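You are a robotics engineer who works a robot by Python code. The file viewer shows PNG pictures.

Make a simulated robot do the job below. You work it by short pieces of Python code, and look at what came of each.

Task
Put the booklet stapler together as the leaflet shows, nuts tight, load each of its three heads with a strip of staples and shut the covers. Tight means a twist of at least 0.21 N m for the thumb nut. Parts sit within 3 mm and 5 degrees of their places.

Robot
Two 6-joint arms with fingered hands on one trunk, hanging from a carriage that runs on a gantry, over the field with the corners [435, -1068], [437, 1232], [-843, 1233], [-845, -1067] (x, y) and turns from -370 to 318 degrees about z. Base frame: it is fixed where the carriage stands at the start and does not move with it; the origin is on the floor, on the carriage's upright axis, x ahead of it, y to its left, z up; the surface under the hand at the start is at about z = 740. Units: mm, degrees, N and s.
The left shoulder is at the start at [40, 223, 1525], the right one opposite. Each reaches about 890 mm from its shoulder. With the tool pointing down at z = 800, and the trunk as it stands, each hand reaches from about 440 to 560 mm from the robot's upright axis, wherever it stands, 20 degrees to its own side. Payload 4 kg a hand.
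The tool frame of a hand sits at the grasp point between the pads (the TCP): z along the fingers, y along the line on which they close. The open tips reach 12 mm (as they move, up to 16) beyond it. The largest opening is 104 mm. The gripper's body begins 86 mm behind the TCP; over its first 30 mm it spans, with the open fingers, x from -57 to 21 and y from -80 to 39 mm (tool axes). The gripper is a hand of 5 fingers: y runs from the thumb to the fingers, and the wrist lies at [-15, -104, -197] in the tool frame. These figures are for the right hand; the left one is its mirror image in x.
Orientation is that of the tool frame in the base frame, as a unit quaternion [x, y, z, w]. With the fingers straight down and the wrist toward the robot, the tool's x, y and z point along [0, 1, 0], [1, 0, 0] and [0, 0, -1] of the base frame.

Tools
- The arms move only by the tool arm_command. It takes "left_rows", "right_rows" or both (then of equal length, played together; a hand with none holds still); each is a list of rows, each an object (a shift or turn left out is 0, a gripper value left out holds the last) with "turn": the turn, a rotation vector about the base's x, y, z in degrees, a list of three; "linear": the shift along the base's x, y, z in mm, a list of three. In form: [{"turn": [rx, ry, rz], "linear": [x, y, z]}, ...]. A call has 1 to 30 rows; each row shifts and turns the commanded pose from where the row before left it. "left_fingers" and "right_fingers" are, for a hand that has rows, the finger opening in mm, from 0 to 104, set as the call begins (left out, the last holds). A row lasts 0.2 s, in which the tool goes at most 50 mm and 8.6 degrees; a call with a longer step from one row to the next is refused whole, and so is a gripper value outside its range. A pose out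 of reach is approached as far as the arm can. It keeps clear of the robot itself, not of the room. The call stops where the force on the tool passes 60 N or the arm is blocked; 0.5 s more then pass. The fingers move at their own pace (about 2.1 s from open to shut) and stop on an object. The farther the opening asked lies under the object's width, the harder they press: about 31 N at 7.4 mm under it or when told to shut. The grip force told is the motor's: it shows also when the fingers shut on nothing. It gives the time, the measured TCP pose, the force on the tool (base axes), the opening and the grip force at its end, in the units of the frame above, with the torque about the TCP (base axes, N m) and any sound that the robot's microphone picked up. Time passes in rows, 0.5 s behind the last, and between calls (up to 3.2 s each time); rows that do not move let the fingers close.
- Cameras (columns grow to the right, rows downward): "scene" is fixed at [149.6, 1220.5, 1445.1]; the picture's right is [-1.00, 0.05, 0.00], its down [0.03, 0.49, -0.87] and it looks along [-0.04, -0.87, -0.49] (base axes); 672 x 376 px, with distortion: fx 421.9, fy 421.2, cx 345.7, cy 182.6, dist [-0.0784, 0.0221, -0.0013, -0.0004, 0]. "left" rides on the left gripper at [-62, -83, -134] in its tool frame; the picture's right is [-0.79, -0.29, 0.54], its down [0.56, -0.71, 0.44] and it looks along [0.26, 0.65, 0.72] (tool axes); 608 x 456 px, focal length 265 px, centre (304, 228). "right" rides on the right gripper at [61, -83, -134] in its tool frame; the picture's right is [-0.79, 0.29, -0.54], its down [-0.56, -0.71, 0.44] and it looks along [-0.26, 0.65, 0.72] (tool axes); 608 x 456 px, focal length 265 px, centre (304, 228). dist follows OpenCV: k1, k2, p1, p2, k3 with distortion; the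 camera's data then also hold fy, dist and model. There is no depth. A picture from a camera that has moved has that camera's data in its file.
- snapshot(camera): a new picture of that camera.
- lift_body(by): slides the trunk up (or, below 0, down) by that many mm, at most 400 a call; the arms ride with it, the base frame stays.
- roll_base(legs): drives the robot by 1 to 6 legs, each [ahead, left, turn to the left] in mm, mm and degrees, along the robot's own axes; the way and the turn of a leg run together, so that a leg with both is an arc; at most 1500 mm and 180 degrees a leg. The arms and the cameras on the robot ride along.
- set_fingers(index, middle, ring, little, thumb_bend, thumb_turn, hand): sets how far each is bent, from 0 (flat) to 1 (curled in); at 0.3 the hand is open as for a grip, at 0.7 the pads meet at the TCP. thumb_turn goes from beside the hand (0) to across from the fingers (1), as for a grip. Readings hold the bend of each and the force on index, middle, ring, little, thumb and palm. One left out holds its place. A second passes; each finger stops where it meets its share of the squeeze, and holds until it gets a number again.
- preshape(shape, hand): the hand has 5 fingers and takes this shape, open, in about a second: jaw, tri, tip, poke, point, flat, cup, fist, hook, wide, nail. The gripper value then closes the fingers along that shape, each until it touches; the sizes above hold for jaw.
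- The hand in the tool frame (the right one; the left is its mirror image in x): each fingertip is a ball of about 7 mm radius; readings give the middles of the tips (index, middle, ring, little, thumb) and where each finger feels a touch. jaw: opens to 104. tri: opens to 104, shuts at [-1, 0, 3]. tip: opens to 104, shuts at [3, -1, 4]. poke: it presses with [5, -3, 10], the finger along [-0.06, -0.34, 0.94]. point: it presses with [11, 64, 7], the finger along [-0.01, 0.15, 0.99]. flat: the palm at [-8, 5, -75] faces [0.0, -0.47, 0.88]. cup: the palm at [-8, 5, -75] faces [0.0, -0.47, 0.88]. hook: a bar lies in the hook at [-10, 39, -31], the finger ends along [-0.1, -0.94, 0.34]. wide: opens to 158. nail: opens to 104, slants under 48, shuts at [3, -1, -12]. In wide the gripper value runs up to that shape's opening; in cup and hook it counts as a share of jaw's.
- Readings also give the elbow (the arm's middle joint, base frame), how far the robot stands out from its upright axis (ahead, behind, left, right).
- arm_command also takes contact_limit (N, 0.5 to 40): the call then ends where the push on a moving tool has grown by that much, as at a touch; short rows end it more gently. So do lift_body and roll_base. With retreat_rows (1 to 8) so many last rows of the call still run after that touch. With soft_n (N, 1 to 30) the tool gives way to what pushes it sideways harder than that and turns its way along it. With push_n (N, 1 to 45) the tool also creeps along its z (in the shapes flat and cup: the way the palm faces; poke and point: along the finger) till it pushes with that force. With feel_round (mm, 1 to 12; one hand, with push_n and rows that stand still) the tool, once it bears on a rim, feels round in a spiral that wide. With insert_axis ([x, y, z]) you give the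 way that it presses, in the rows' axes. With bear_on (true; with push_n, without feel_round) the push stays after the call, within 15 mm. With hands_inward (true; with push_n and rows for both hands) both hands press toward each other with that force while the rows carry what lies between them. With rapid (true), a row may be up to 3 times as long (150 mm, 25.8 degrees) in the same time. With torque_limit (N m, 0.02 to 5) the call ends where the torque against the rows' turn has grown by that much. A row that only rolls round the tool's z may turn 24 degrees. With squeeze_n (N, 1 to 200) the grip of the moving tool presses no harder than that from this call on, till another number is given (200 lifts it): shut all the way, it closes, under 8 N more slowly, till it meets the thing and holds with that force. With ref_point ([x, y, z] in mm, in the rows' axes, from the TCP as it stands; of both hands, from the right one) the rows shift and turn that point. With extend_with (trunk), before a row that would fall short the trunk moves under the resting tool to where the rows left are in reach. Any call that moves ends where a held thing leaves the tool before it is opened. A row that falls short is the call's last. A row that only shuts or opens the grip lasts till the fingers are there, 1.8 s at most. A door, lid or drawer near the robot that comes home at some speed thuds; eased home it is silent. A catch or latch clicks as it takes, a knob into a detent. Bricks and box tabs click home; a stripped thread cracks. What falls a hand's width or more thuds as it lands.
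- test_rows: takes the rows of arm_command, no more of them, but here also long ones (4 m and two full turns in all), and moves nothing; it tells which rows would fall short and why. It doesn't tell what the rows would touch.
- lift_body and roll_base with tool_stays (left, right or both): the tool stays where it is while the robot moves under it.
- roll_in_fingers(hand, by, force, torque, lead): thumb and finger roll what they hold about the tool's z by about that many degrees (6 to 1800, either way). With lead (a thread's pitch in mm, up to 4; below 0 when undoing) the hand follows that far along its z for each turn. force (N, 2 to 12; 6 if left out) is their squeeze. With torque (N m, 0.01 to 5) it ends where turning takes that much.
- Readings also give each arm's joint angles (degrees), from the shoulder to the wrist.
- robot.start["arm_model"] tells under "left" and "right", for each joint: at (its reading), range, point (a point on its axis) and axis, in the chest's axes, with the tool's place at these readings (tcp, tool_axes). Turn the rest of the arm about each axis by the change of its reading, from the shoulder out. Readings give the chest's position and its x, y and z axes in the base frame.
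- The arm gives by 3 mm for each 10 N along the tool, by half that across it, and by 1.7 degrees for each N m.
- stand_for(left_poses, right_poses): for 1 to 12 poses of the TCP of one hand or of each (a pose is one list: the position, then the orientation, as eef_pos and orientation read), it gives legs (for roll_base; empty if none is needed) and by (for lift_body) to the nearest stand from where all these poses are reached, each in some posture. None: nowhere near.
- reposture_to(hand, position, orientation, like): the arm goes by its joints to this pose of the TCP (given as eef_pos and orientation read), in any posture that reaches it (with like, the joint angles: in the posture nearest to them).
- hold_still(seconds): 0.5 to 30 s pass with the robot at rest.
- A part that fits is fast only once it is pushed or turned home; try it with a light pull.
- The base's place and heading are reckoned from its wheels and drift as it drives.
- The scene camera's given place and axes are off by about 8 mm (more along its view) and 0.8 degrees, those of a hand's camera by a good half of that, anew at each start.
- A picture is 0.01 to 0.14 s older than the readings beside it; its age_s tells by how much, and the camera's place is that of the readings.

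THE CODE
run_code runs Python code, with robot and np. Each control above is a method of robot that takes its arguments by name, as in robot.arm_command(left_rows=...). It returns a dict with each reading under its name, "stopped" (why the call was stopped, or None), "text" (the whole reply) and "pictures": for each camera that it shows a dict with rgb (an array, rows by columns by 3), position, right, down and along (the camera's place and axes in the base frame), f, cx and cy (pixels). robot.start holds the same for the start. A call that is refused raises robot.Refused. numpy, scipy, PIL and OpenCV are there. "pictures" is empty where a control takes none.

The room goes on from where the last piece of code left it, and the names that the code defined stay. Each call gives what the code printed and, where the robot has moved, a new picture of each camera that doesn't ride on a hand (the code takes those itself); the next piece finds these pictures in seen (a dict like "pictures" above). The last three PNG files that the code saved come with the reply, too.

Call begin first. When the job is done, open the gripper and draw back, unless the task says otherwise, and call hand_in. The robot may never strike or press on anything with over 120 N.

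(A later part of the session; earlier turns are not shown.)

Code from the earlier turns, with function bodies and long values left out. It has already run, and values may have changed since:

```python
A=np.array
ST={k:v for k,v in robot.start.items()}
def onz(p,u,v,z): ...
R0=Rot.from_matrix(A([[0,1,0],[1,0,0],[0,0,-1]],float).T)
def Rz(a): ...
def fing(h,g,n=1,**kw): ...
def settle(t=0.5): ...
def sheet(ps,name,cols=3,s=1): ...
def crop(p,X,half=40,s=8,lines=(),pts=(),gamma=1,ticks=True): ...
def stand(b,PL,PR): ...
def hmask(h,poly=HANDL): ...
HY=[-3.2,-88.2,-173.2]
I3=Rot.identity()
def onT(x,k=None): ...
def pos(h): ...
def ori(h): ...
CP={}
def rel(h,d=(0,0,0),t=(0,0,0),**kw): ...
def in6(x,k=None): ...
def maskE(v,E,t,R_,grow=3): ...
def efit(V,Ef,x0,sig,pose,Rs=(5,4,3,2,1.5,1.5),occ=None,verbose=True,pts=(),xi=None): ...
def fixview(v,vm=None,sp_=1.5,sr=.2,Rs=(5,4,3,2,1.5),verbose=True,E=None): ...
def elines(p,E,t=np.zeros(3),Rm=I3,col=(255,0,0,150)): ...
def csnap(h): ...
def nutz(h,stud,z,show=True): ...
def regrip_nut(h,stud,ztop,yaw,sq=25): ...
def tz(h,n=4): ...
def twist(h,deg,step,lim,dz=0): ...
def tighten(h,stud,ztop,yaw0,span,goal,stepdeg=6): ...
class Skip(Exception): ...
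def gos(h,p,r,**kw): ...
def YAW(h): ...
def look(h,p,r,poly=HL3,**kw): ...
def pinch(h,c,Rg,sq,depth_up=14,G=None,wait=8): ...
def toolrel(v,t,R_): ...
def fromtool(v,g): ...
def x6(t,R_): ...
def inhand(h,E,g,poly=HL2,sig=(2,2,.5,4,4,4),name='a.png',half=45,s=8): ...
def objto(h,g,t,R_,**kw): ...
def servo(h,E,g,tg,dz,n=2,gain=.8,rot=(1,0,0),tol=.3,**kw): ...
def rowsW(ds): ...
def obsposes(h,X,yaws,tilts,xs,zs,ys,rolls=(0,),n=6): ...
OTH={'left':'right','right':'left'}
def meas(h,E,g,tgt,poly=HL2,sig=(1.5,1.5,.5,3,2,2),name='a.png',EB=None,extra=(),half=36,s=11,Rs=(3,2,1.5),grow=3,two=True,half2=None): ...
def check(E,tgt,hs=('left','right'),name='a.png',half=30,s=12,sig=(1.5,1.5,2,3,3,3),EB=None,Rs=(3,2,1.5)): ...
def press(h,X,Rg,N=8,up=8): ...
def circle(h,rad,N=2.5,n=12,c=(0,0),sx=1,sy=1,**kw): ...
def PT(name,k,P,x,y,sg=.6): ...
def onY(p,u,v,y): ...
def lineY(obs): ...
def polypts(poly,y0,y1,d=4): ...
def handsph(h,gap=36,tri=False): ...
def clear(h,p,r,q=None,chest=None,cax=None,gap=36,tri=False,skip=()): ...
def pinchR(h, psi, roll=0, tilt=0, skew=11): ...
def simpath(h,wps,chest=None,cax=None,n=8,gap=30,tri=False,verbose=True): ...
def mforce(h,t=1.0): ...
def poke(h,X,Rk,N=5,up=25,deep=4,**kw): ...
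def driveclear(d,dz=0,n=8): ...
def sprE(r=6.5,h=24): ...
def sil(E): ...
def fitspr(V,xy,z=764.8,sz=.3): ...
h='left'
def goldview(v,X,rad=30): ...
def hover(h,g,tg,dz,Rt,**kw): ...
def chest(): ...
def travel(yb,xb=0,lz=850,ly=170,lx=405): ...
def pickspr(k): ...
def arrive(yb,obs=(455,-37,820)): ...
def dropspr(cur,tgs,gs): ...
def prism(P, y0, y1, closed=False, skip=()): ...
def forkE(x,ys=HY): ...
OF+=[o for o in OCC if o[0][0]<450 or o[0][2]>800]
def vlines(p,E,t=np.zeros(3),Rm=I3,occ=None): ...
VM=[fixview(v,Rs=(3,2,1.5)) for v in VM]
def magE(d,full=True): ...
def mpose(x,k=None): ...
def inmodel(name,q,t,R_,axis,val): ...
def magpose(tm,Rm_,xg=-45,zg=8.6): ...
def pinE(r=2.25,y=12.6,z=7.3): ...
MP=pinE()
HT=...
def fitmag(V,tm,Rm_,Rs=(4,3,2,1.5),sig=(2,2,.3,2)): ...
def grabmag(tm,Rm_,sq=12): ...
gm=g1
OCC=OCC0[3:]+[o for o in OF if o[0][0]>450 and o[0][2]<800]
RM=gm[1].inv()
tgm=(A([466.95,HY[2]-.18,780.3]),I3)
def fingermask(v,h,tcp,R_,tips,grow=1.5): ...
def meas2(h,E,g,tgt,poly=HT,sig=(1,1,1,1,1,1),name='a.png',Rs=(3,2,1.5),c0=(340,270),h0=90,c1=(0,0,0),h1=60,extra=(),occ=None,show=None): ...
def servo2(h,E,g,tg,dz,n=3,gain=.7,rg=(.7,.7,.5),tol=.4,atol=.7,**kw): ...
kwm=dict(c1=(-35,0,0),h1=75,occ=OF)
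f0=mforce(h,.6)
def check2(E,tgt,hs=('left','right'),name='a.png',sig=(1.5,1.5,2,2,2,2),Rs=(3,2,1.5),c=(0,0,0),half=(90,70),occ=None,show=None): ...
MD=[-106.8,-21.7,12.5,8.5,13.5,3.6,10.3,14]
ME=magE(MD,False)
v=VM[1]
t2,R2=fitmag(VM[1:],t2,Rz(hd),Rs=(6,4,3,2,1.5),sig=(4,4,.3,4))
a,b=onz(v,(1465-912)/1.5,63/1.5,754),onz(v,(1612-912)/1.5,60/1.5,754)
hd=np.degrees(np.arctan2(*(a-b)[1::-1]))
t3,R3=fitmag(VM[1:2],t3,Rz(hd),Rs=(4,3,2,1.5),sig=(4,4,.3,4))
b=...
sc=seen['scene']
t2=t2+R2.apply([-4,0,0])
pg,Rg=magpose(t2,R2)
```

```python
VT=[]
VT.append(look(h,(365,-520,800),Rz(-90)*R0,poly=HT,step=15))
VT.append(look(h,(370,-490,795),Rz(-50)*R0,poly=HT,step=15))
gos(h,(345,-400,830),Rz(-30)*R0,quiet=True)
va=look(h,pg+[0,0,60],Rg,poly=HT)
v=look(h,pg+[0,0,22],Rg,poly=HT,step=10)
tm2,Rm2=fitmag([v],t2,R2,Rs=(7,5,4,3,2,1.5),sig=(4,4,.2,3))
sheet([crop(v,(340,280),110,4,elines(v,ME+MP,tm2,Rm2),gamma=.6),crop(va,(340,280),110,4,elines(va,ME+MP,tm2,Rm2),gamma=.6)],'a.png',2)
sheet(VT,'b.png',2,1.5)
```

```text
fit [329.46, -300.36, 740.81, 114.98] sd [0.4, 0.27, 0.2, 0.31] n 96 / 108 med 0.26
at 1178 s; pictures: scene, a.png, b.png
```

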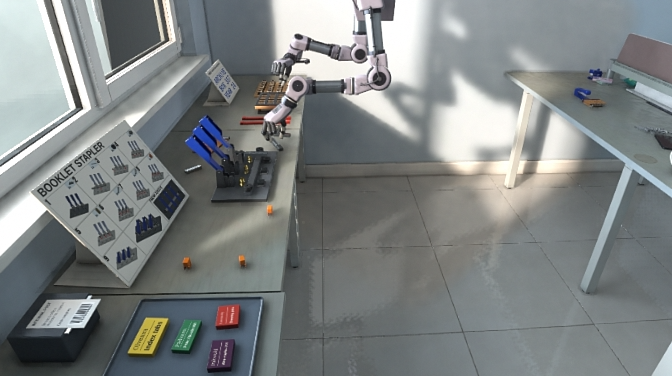

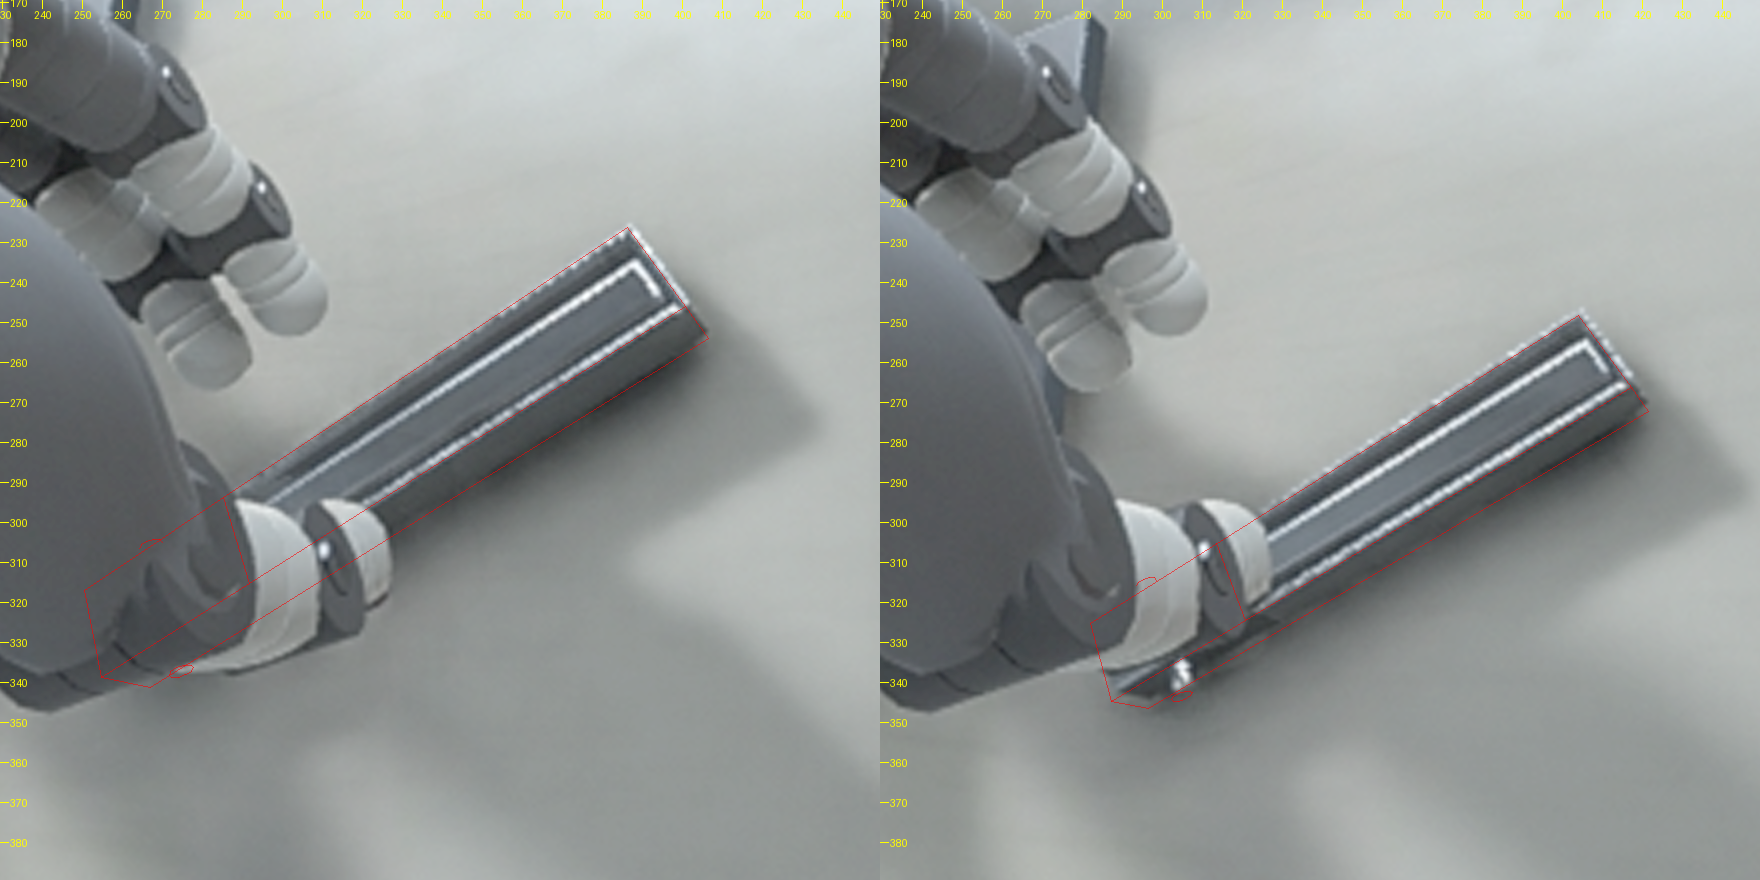

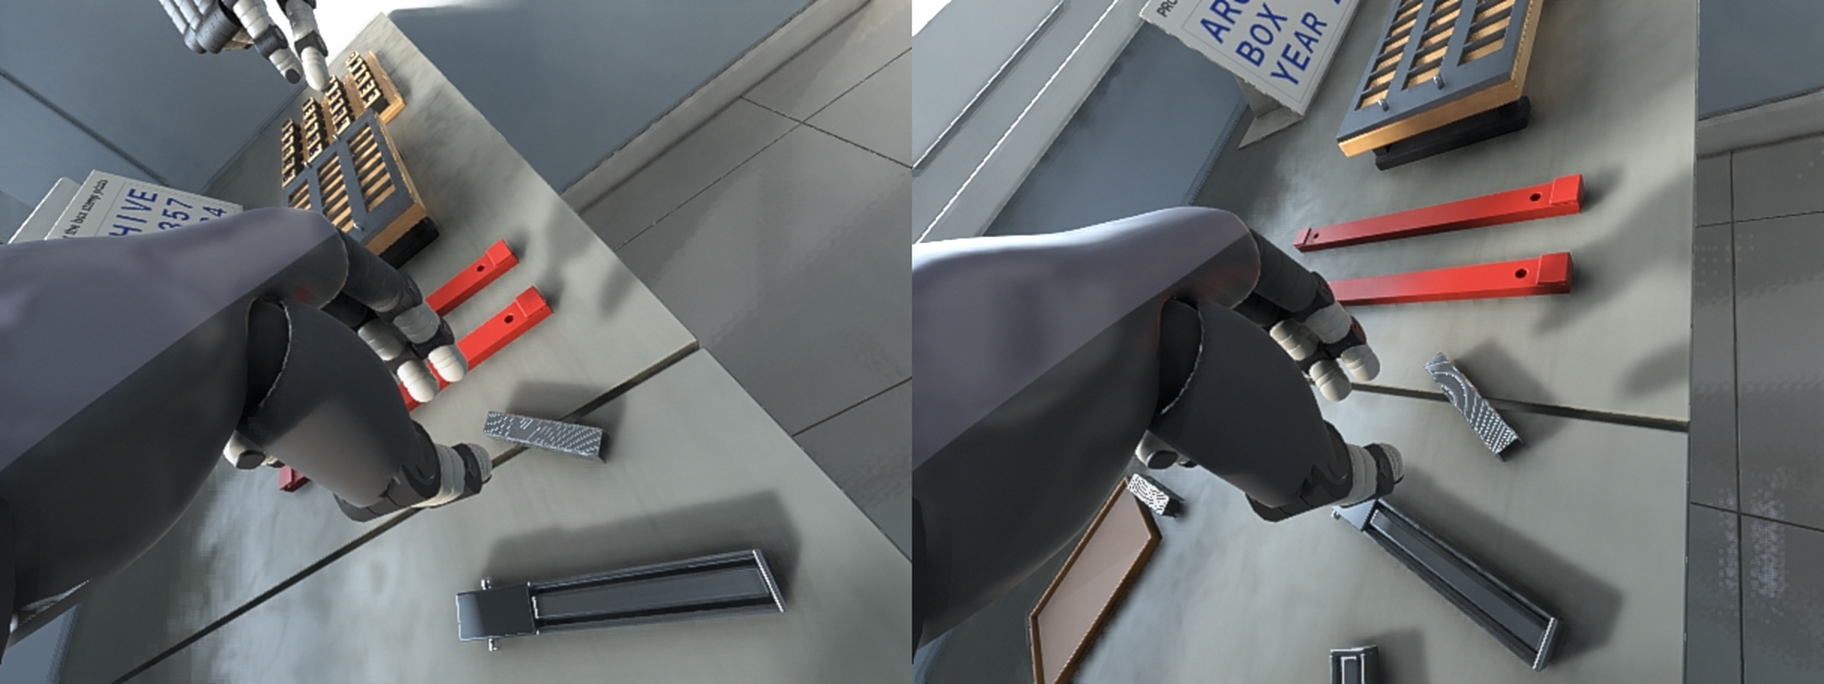

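```python
ME=[e for e in magE(MD,False)]
MEt=[e for e in ME if not (e[0][2]==0 and e[1][2]==0)]   # without the bottom edges (shadows)
def fitmag(V,tm,Rm_,Rs=(4,3,2,1.5),sig=(2,2,.3,2)):
    x=efit(V,MEt+MP,[*tm,Rm_.as_euler('ZYX',degrees=True)[0]],sig,onT,Rs=Rs);return onT(x)
ta,Ra=fitmag([va],t2,R2,sig=(3,3,.2,1.5))
tb,Rb=fitmag([v],ta,Ra,sig=(3,3,.2,1))
tm2,Rm2=fitmag([v,va],ta,Ra,sig=(3,3,.2,1.5))
g1,g2,v,v2=grabmag(tm2,Rm2)
```

```text
fit [329.69, -300.65, 740.81, 115.15] sd [0.37, 0.3, 0.2, 0.29] n 81 / 82 med 0.25
fit [329.56, -300.32, 740.79, 114.83] sd [0.4, 0.27, 0.2, 0.31] n 73 / 77 med 0.25
fit [329.68, -300.48, 740.72, 114.96] sd [0.3, 0.22, 0.2, 0.23] n 153 / 158 med 0.26
l p=[ 349.4 -342.1  753.5] ZYX=[24.9 -0.1  0.1] F=[0.6 0.3 0.2] T=[0.01, -0.07, -0.02] gap=11.0 gf=12.1 ff=[5.3, 7.0, 0.1, 0.0, 12.4, 0.1]
[[-6.0, 12.2, 3.4], [10.3, 10.6, 3.9], [26.5, -3.9, -64.6], [42.5, -7.4, -70.9], [0.7, -16.3, 2.8]] [[-7.4, 7.5, 4.2], [9.3, 6.6, 3.4], None, None, [0.4, -11.3, 3.9]]
fit [326.97, -301.76, 740.66, 116.57] sd [0.48, 0.29, 0.2, 0.38] n 71 / 81 med 0.33
weight [ 0.3  0.5 -1.1]
fit [327.51, -300.16, 758.14, 118.89, -3.25, -0.9] sd [0.61, 0.34, 1.01, 0.6, 0.95, 0.71] n 99 / 110 med 0.23
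[46.2 -3.3 12.7] [46.7 -2.8 14.2]
at 1187 s; pictures: scene, a.png
```

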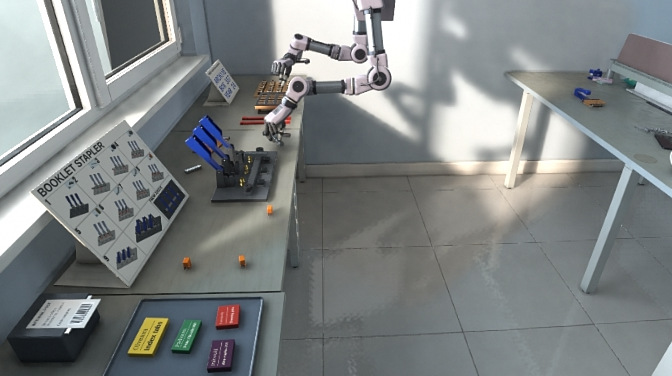

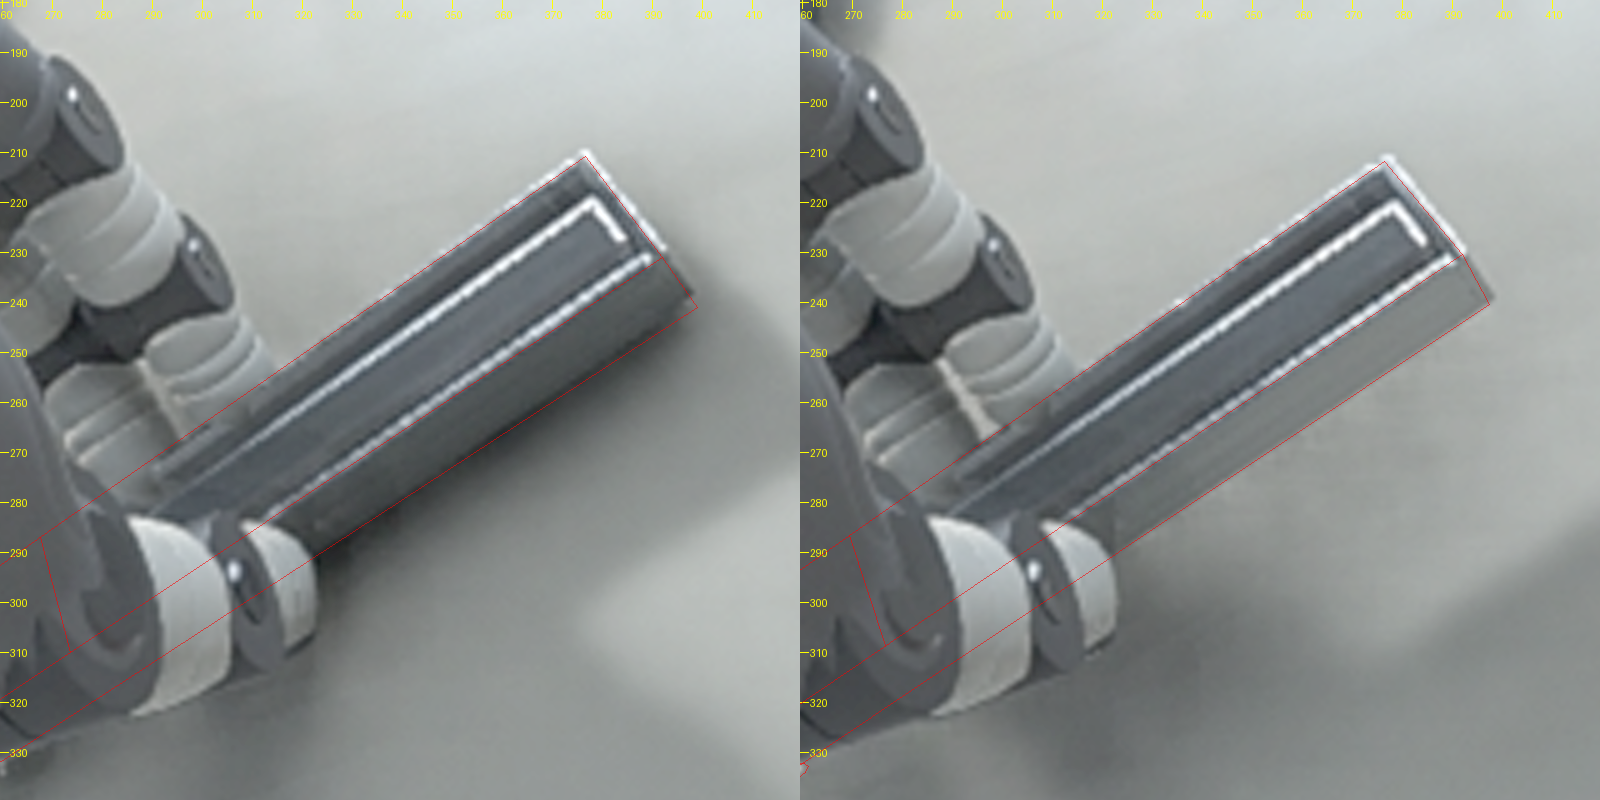

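```python
gm0=gm
gm=(A([45.4,-2.1,12.3]),gm0[1])
p=CP[h][0]
gos(h,(p[0],p[1],850),CP[h][1],step=15,quiet=True)
b=chest();wp=[(A([345,-380,850.]),Rz(-40)*R0),(A([b[0]+405,b[1]+200,850.]),RM)]
w=simpath(h,wp,tri=True);assert w[:,0].max()<1
for p,r in wp: gos(h,p,r,astep=5,quiet=True)
arrive(-262,obs=(456,-36,822))
tgm=(A([466.95,HY[1]-.18,780.3]),I3)
objto(h,gm,tgm[0]+[-6,0,45],I3,step=12,quiet=True)
objto(h,gm,tgm[0]+[0,0,24],I3,step=6,quiet=True)
cur,g2,vf=servo2(h,ME+MP,gm,tgm,18.5,n=4,**kwm)
```

```text
[ 345. -380.  850.] [-13.6  34.1   0.  116.9  49.3 -65.3 -26.7] e 0 margin 25 q2 17 q6 62 jump 9 clear 105.0
[ 351.2 -506.8  850. ] [   5.7    8.1    0.   107.7   47.6 -106.6  -73.6] e 0 margin 8 q2 8 q6 70 jump 7 clear 110.0
{'left': {'covers': 58, 'forks': 61, 'leaf': 233, 'wall': 353, 'nuts': 55, 'plate': 71, 'table': 110}, 'right': {'covers': 143, 'forks': 136, 'leaf': 397, 'wall': 360, 'nuts': 107, 'plate': 119, 'table': 122}}
base [5.6, -264.5, -1.0] [7.5, -267.9, 1326.0] None L [412.2 -98.1 849.1] R [ 414.5 -323.9  873.7]
fit [-0.37, 0.34, -0.31, -0.0] sd [0.06, 0.07, 0.03, 0.01] n 897 / 1032 med 0.49
TW [0.2 1.9 0.6] -0.32
[ 456.  -305.2  822. ] [  1.2  -3.9   0.   94.3  65.2 -72.2 -77.9] e 0 margin 19 q2 -4 q6 72 jump 2 clear 69.0
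  tool [45.5 -3.2 12.4] [-1.2  0.5 -1.3]  err [0.38, 1.94, 25.18] [ 1.  -0.7 -1.3] n 194 med 0.33 fix [ 0.4 -0.8  0.2] [-0.2 -1.1 -0.8]
  tool [45.4 -3.3 11.6] [ 0.   0.8 -1.4]  err [0.13, 0.85, 20.01] [ 0.5 -0.6  0.4] n 199 med 0.26 fix [ 0.1  1.  -0.2] [-0.2 -1.  -0.9]
  tool [45.4 -3.3 11.5] [-0.1  0.9 -1.4]  err [0.52, -0.51, 19.26] [ 0.1 -0.2  0.4] n 195 med 0.29 fix [ 0.3 -0.6 -0.2] [-0.2 -0.9 -0.9]
  tool [45.5 -3.2 11.7] [-0.4  0.9 -1.4]  err [-0.62, 0.41, 17.97] [ 0.  -0.2  0. ] n 196 med 0.28 fix [-0.2 -0.5  0.2] [-0.2 -0.7 -1. ]
  tool [45.5 -3.2 11.5] [-0.4  1.  -1.5]  err [0.43, -0.32, 18.21] [ 0.2  0.2 -0.4] n 198 med 0.27 fix [ 0.5  0.6 -0.3] [-0.2 -0.6 -1. ]
at 1208 s; pictures: scene, a.png
```

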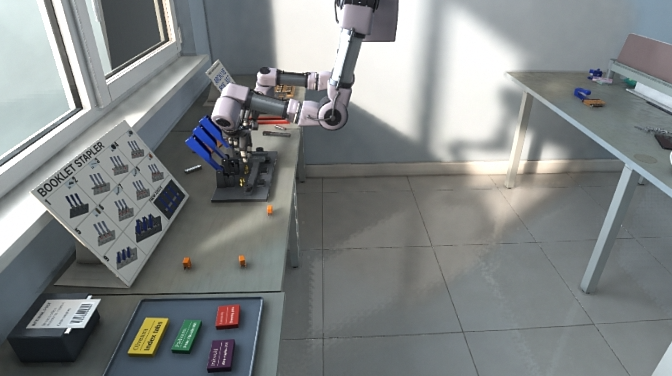

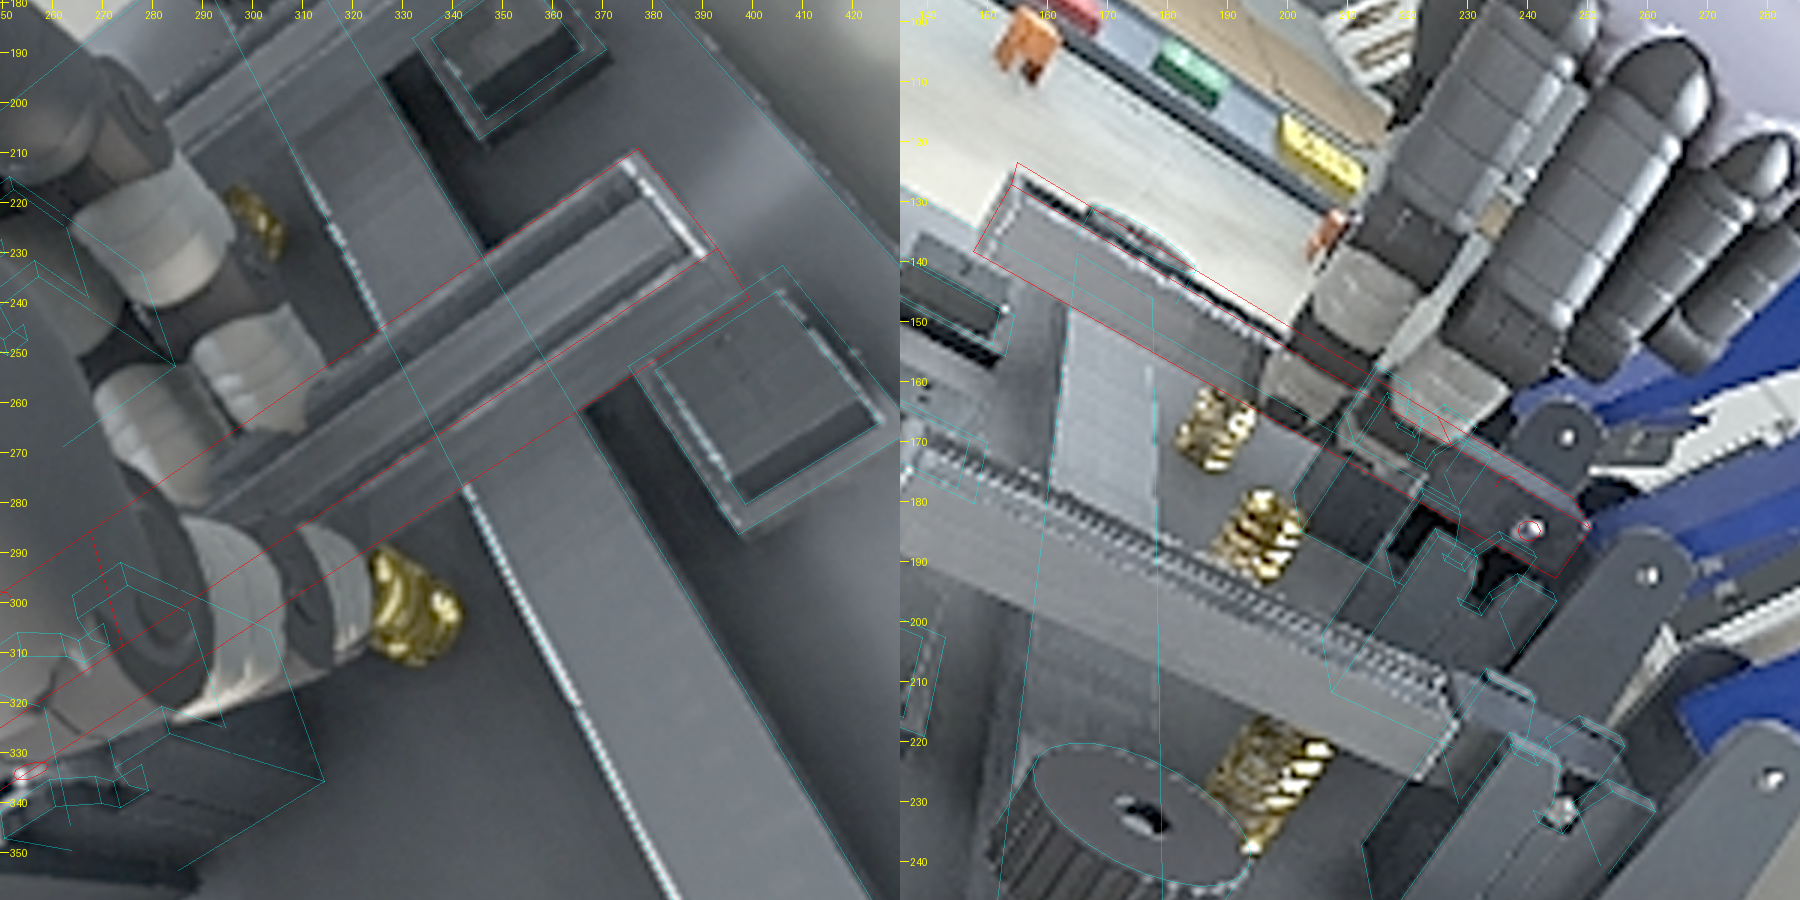

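```python
f0=mforce(h,.6)
r=rel(h,(-0.3,0,-8),step=1,contact_limit=3)
print(mforce(h,.6)-f0)
cur,g2,vf=meas2(h,ME+MP,gm,tgm,**kwm)
e=cur[0]-tgm[0]
if not r['stopped']:
    r=rel(h,(-e[0]*.6,-e[1]*.4,-e[2]-2),step=1,contact_limit=3)
    print(mforce(h,.6)-f0, ST['left_ft_torque'])
    cur,g2,vf=meas2(h,ME+MP,gm,tgm,**kwm)
```

```text
l p=[421.1 -90.4 802.6] ZYX=[-91.7   0.2  -1.1] F=[ 1.2 -1.3 -0.7] T=[0.0, 0.02, 0.04] gap=11.7 gf=11.5 ff=[5.5, 6.2, 0.0, 0.0, 11.8, 0.1]
[-0.2 -0.4  0.2]
  tool [45.5 -2.6 11.9] [ 0.1  0.3 -0.5]  err [-0.44, -0.96, 9.62] [-0.9  0.9  0. ] n 196 med 0.38 fix [0.3 0.6 0.4] [-0.2 -0.5 -1.1]
l p=[421.5 -89.6 792.9] ZYX=[-91.7   0.2  -1.1] F=[-0.8  0.4  2.1] T=[-0.01, -0.01, 0.0] gap=11.6 gf=11.9 ff=[4.9, 7.1, 0.0, 0.0, 11.8, 0.1] STOP:stopped in row 12 (left hand): the force on the tool changed by as much as was asked; the commanded pose now lies on the row's line, as far along as t
[-0.3 -0.3  2.2] [-0.02, 0.0, -0.03]
  tool [45.6 -3.7 11.3] [ 0.7  0.8 -1. ]  err [0.12, -0.02, 0.31] [-0.4  0.4  0.7] n 191 med 0.3 fix [0.3 1.2 0.4] [-0.2 -0.9 -1. ]
at 1216 s; pictures: scene, a.png
```

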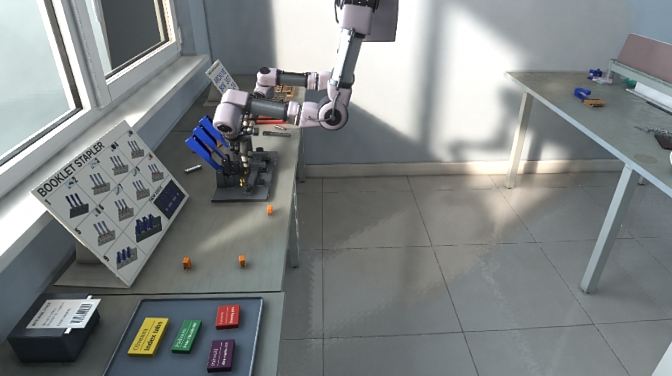

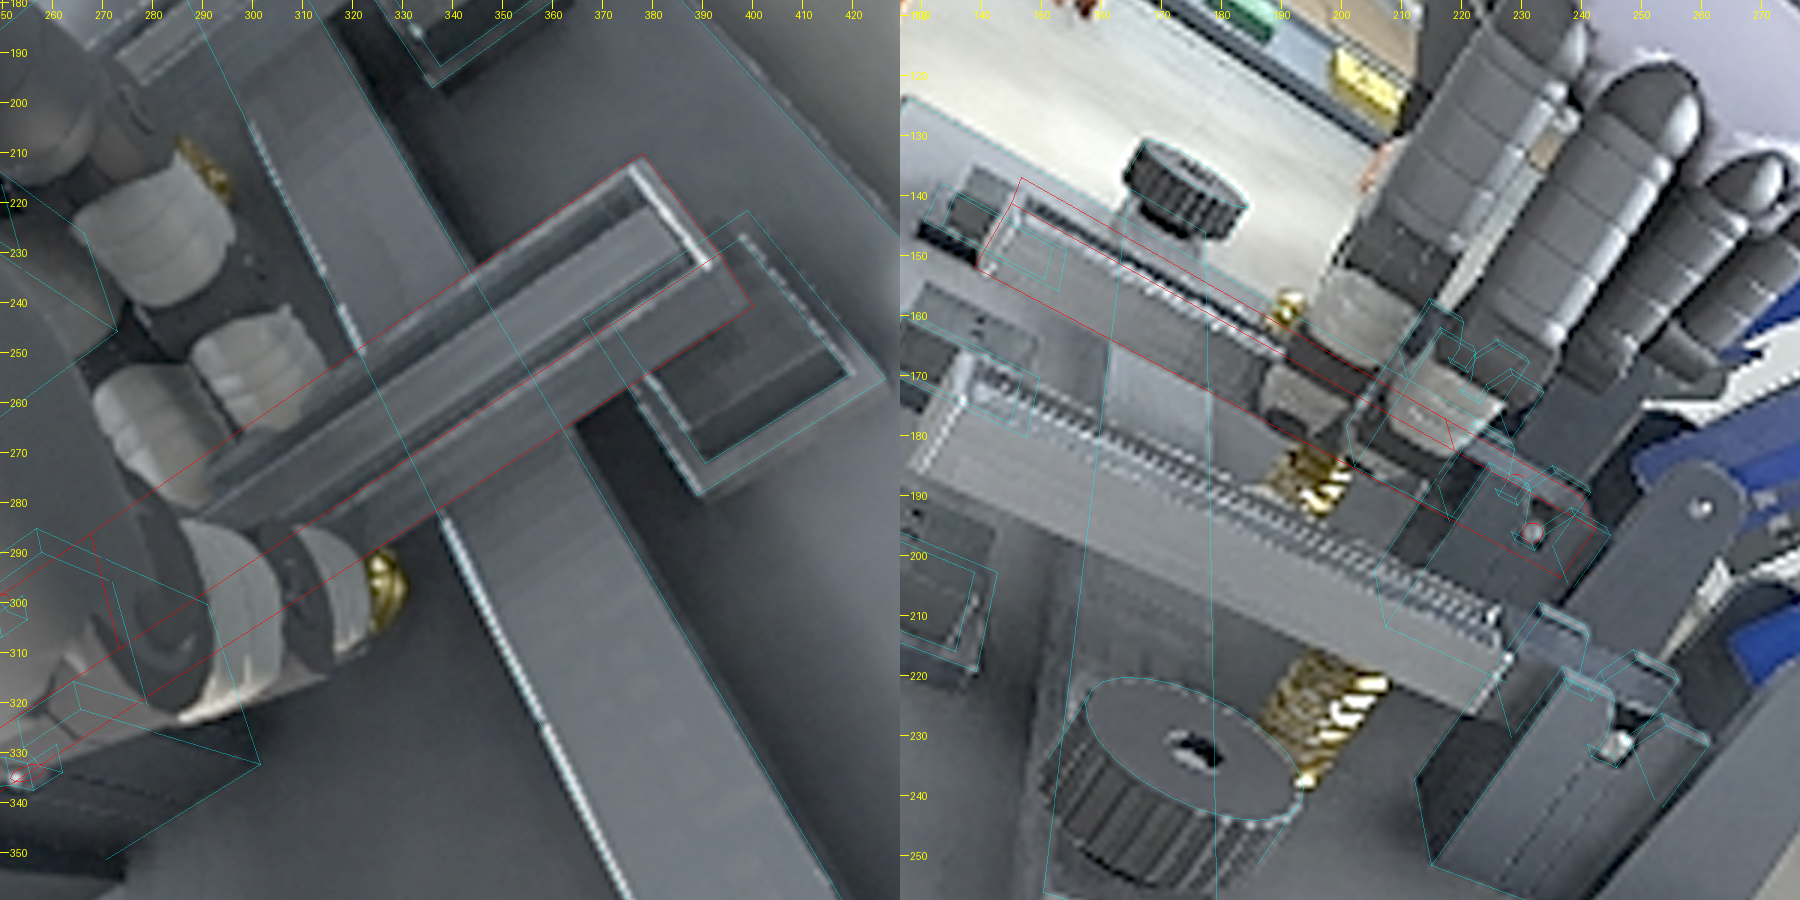

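```python
r=rel(h,(0,0,-3),step=.6,contact_limit=6)
fing(h,30,6,quiet=True)
rel(h,(0,0,24),step=5,quiet=True)
t,R_=check2(ME+MP,tgm,c=(-50,0,7),occ=OF,name='b.png')
OCC.append(((361,HY[1]-8,781),(479,HY[1]+8,793)))
rel(h,(0,0,30),step=10,quiet=True)
t3,R3=fitmag(VT,t3,R3,Rs=(6,4,3,2,1.5),sig=(4,4,.2,2))
travel(-660,xb=-40)
pg,Rg=magpose(t3,R3)
w=simpath(h,[(pg+[0,0,60],Rg),(pg,Rg)],gap=28,tri=True)
va=look(h,pg+[0,0,60],Rg,poly=HT)
v=look(h,pg+[0,0,22],Rg,poly=HT,step=10)
tm2,Rm2=fitmag([v,va],t3,R3,Rs=(7,5,4,3,2,1.5),sig=(4,4,.2,2))
sheet([crop(v,(340,280),110,4,elines(v,ME+MP,tm2,Rm2),gamma=.6),crop(va,(340,280),110,4,elines(va,ME+MP,tm2,Rm2),gamma=.6)],'a.png',2)
```

```text
l p=[421.4 -89.7 792.6] ZYX=[-91.7   0.1  -1. ] F=[0.7 0.4 4. ] T=[0.01, -0.01, 0.0] gap=11.7 gf=11.8 ff=[5.0, 6.7, 0.0, 0.0, 12.4, 0.0]
check err [0.25, 1.14, 0.56] [ 0.9 -0.8  1.5] n 232 med 0.25
fit [402.87, -456.8, 740.42, -13.37] sd [0.08, 0.09, 0.16, 0.08] n 268 / 271 med 0.31
{'left': {'covers': 52, 'forks': 56, 'leaf': 226, 'wall': 339, 'nuts': 55, 'plate': 71, 'table': 110}, 'right': {'covers': 144, 'forks': 138, 'leaf': 399, 'wall': 353, 'nuts': 112, 'plate': 123, 'table': 123}}
base [-49.7, -665.0, -1.0] [-47.6, -663.9, 1323.6] None L [ 360.9 -497.   849.6] R [ 365.7 -721.2  876.1]
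[ 358.  -446.4  812.5] [   8.8    8.7    0.    97.    47.7 -109.3  -89.3] e 0 margin 5 q2 2 q6 109 jump 2 clear 72.0
[ 358.  -446.4  752.5] [   9.5    7.1    0.    85.1   43.8 -101.5  -97.7] e 0 margin 7 q2 7 q6 102 jump 2 clear 12.0
fit [404.82, -455.39, 740.36, -12.82] sd [0.21, 0.34, 0.2, 0.25] n 130 / 152 med 0.27
at 1232 s; pictures: scene, b.png, a.png
```

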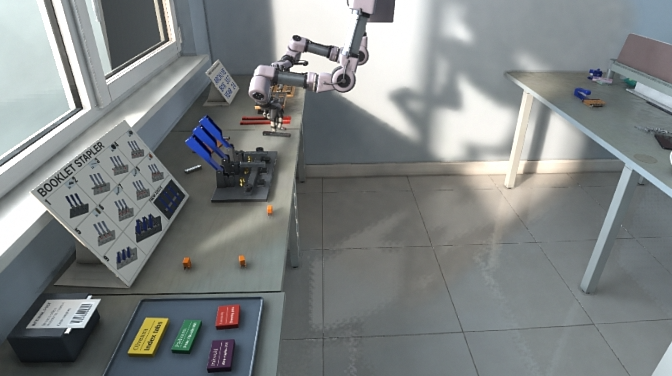

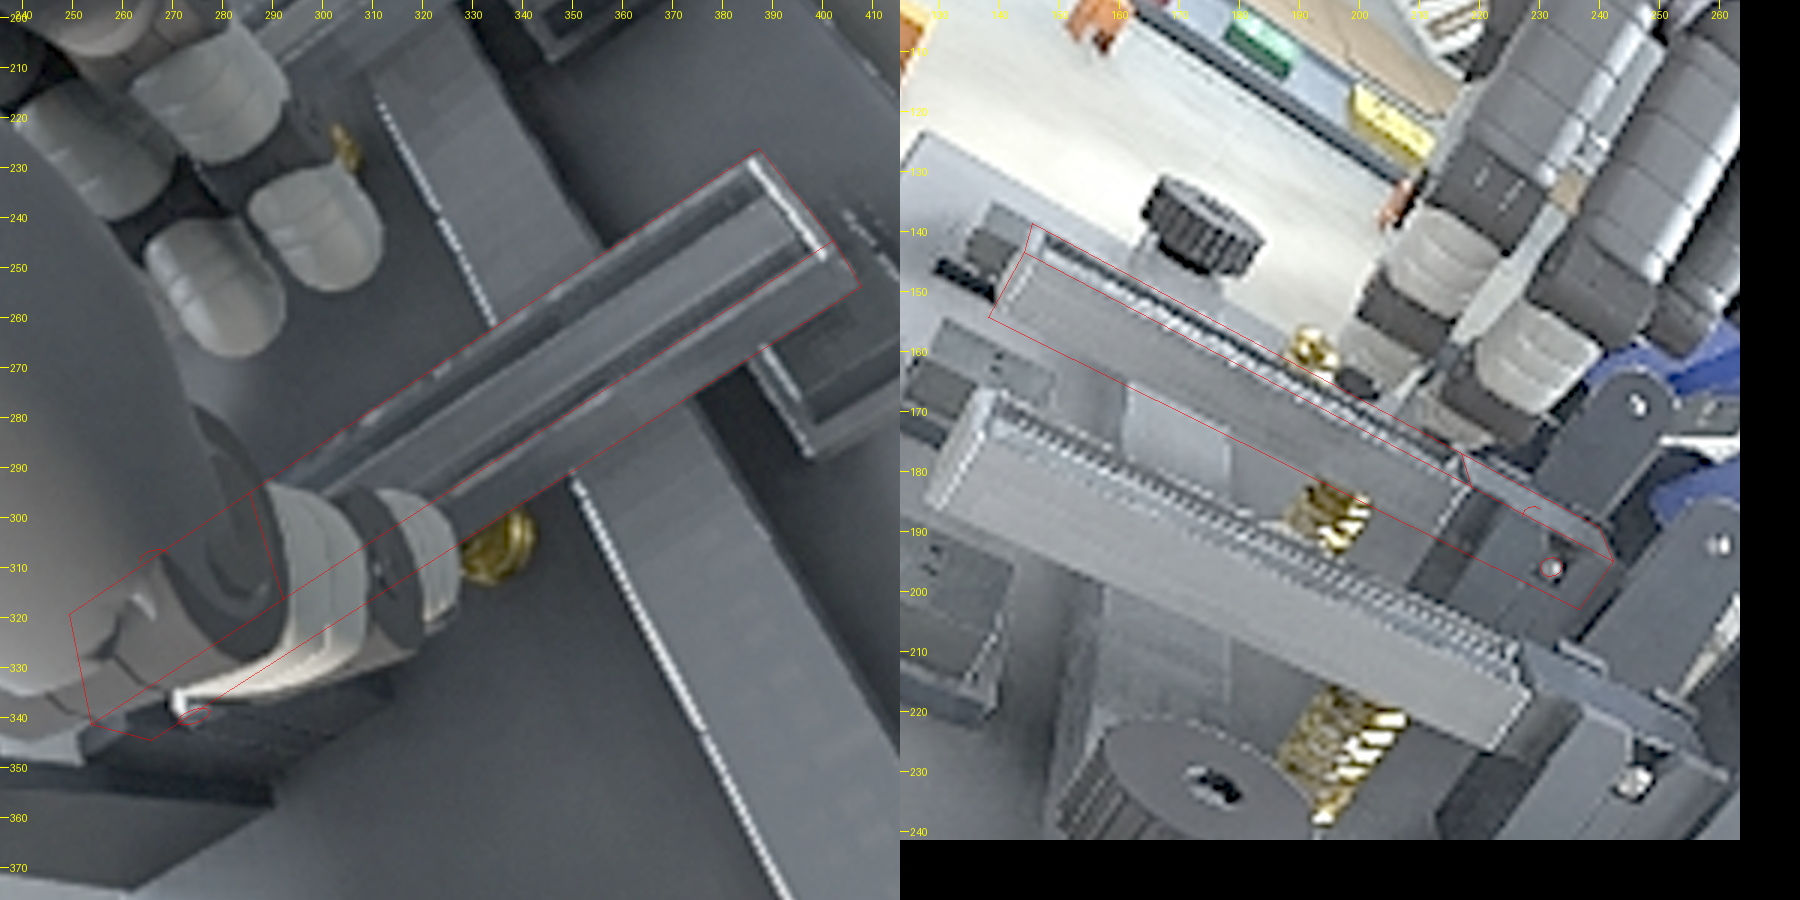

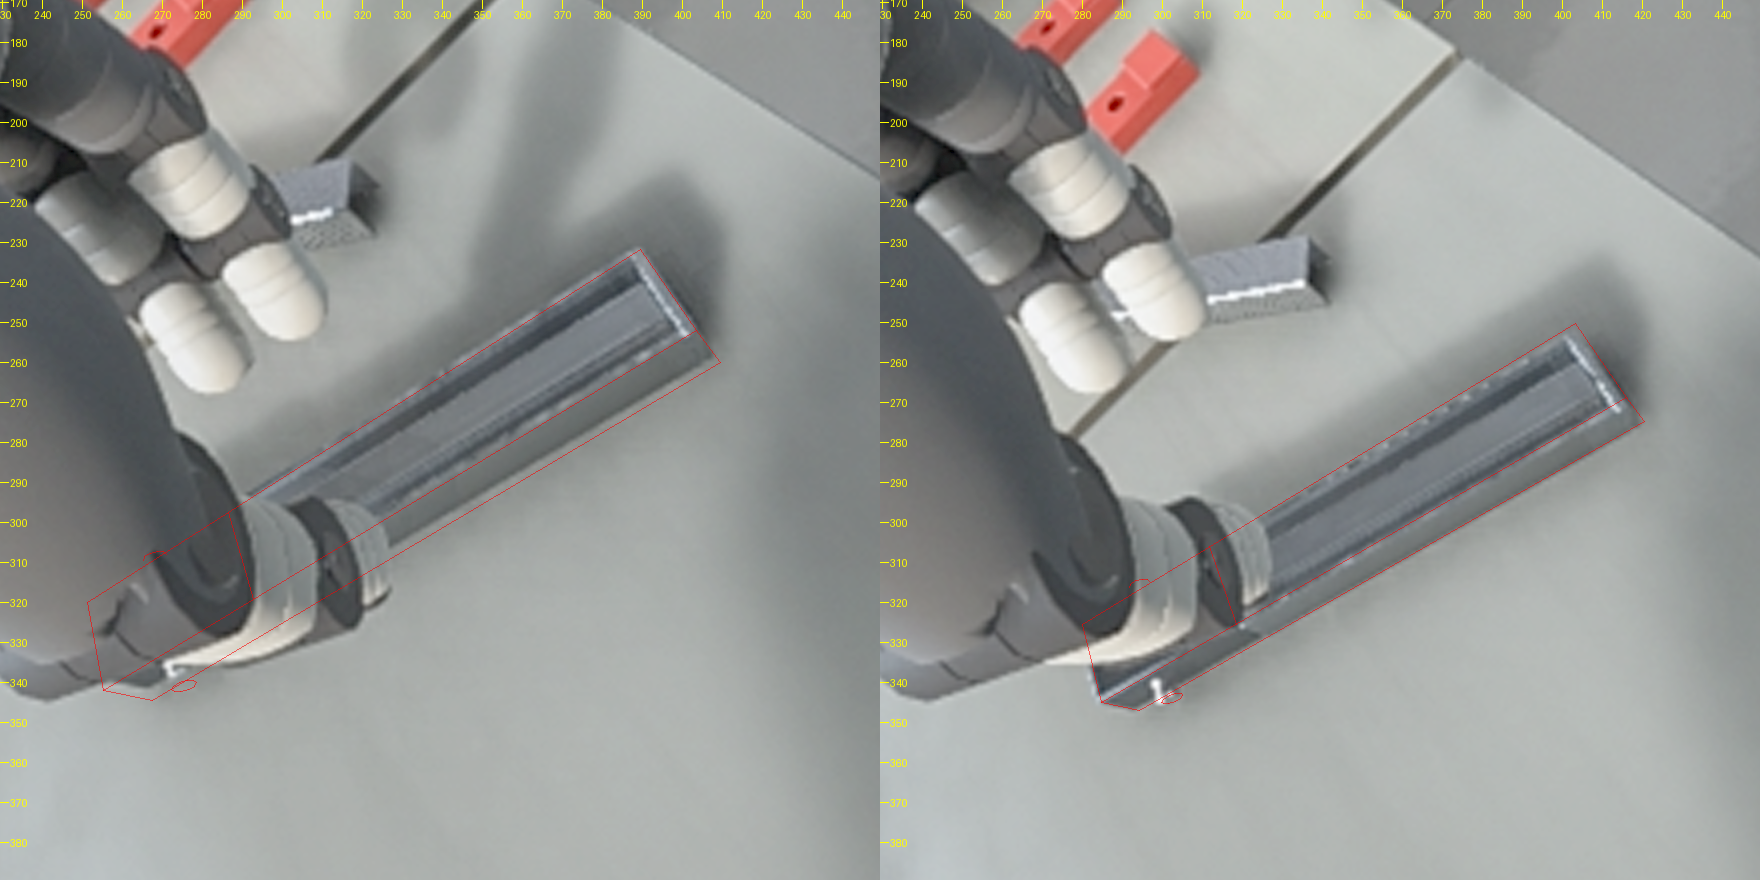

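```python
g1,g2,v,v2=grabmag(tm2+[0,-.5,.3],Rz(-13.3))
```

```text
l p=[ 360.5 -444.1  754.4] ZYX=[-103.2   -0.    -0.2] F=[ 0.1 -0.3 -0.6] T=[0.02, -0.02, 0.03] gap=11.4 gf=12.4 ff=[5.2, 6.5, 0.0, 0.0, 11.6, 0.0]
[[-6.5, 13.7, 3.9], [10.3, 14.3, 3.9], [27.1, -5.5, -66.1], [43.2, -6.8, -69.9], [0.1, -13.0, 3.7]] [[-7.4, 9.1, 4.0], [9.5, 9.0, 4.3], None, None, [0.1, -8.5, 3.0]]
fit [405.03, -455.21, 740.63, -12.39] sd [0.23, 0.51, 0.2, 0.38] n 71 / 83 med 0.36
weight [ 0.6  0.  -0.5]
fit [405.91, -456.51, 757.4, -9.63, -3.56, 2.22] sd [0.27, 0.66, 1.01, 0.65, 1.08, 0.8] n 107 / 119 med 0.26
[44.8  0.6 13.4] [45.3  0.8 16. ]
at 1241 s; pictures: scene, a.png
```

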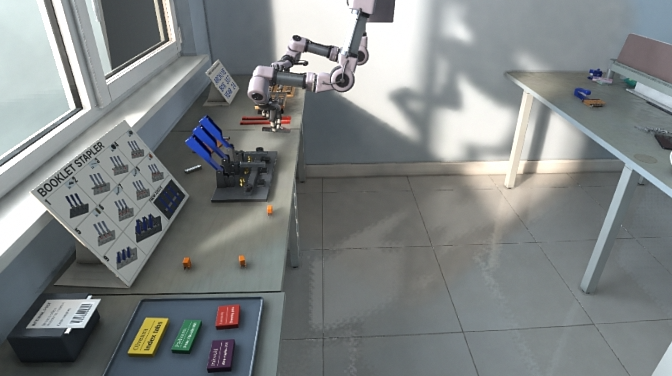

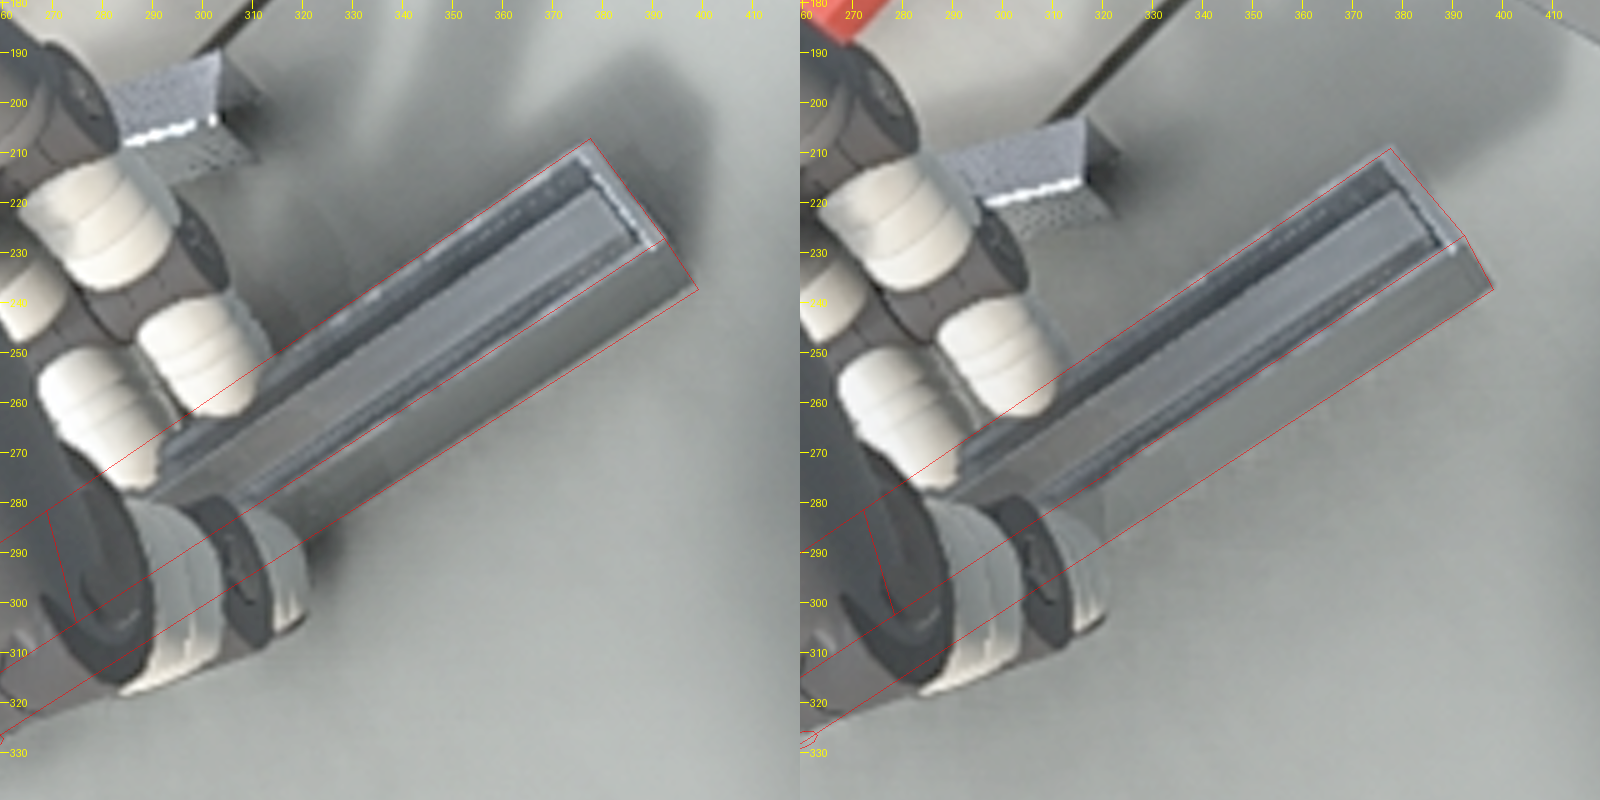

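```python
gm=(A([44.9,0.2,12.8]),gm0[1])
p=CP[h][0]
gos(h,(p[0],p[1],850),RM,step=12,quiet=True)
arrive(-200,obs=(448,-36,830))
tgm=(A([466.95,HY[0]-.18,780.3]),I3)
objto(h,gm,tgm[0]+[-6,0,45],I3,step=12,quiet=True)
objto(h,gm,tgm[0]+[0,0,24],I3,step=6,quiet=True)
cur,g2,vf=servo2(h,ME+MP,gm,tgm,18.5,n=4,**kwm)
```

```text
{'left': {'covers': 62, 'forks': 60, 'leaf': 206, 'wall': 352, 'nuts': 56, 'plate': 71, 'table': 110}, 'right': {'covers': 105, 'forks': 98, 'leaf': 348, 'wall': 360, 'nuts': 76, 'plate': 91, 'table': 123}}
base [2.2, -197.0, -0.7] [3.4, -197.4, 1326.0] None L [411.  -26.7 849.1] R [ 414.4 -254.6  876. ]
fit [-0.67, -0.07, -0.05, -0.0] sd [0.06, 0.08, 0.03, 0.01] n 896 / 1090 med 0.52
TW [-0.4  2.2  0.6] -0.37
[ 448.  -235.4  830. ] [ -0.1  -3.9   0.   97.   64.8 -72.6 -76.5] e 0 margin 19 q2 -4 q6 73 jump 2 clear 39.0
  tool [45.9 -1.4 12.2] [ 0.3 -0.2 -0.8]  err [0.05, -0.74, 23.24] [ 0.7  0.2 -0. ] n 199 med 0.33 fix [0.7 0.6 1.1] [-0.1 -1.1 -0.2]
  tool [45.6 -1.1 12.4] [-0.1  0.5 -1.4]  err [-0.03, 0.15, 19.55] [ 1.  -0.5 -0.4] n 193 med 0.42 fix [0.1 1.  1.6] [-0.1 -1.2 -0.2]
  tool [45.7 -0.4 13.9] [-1.  -0.8 -0.9]  err [0.37, 0.28, 17.65] [-0.3  1.2 -0.8] n 192 med 0.27 fix [0.1 0.8 0. ] [-0.1 -1.  -0.3]
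  tool [45.8 -1.3 12.3] [-0.7  0.1 -1.2]  err [0.22, 0.03, 19.04] [ 0.6 -0.5 -0.3] n 185 med 0.45 fix [0.5 0.5 1.4] [-0.  -1.1 -0.2]
at 1257 s; pictures: scene, a.png
```

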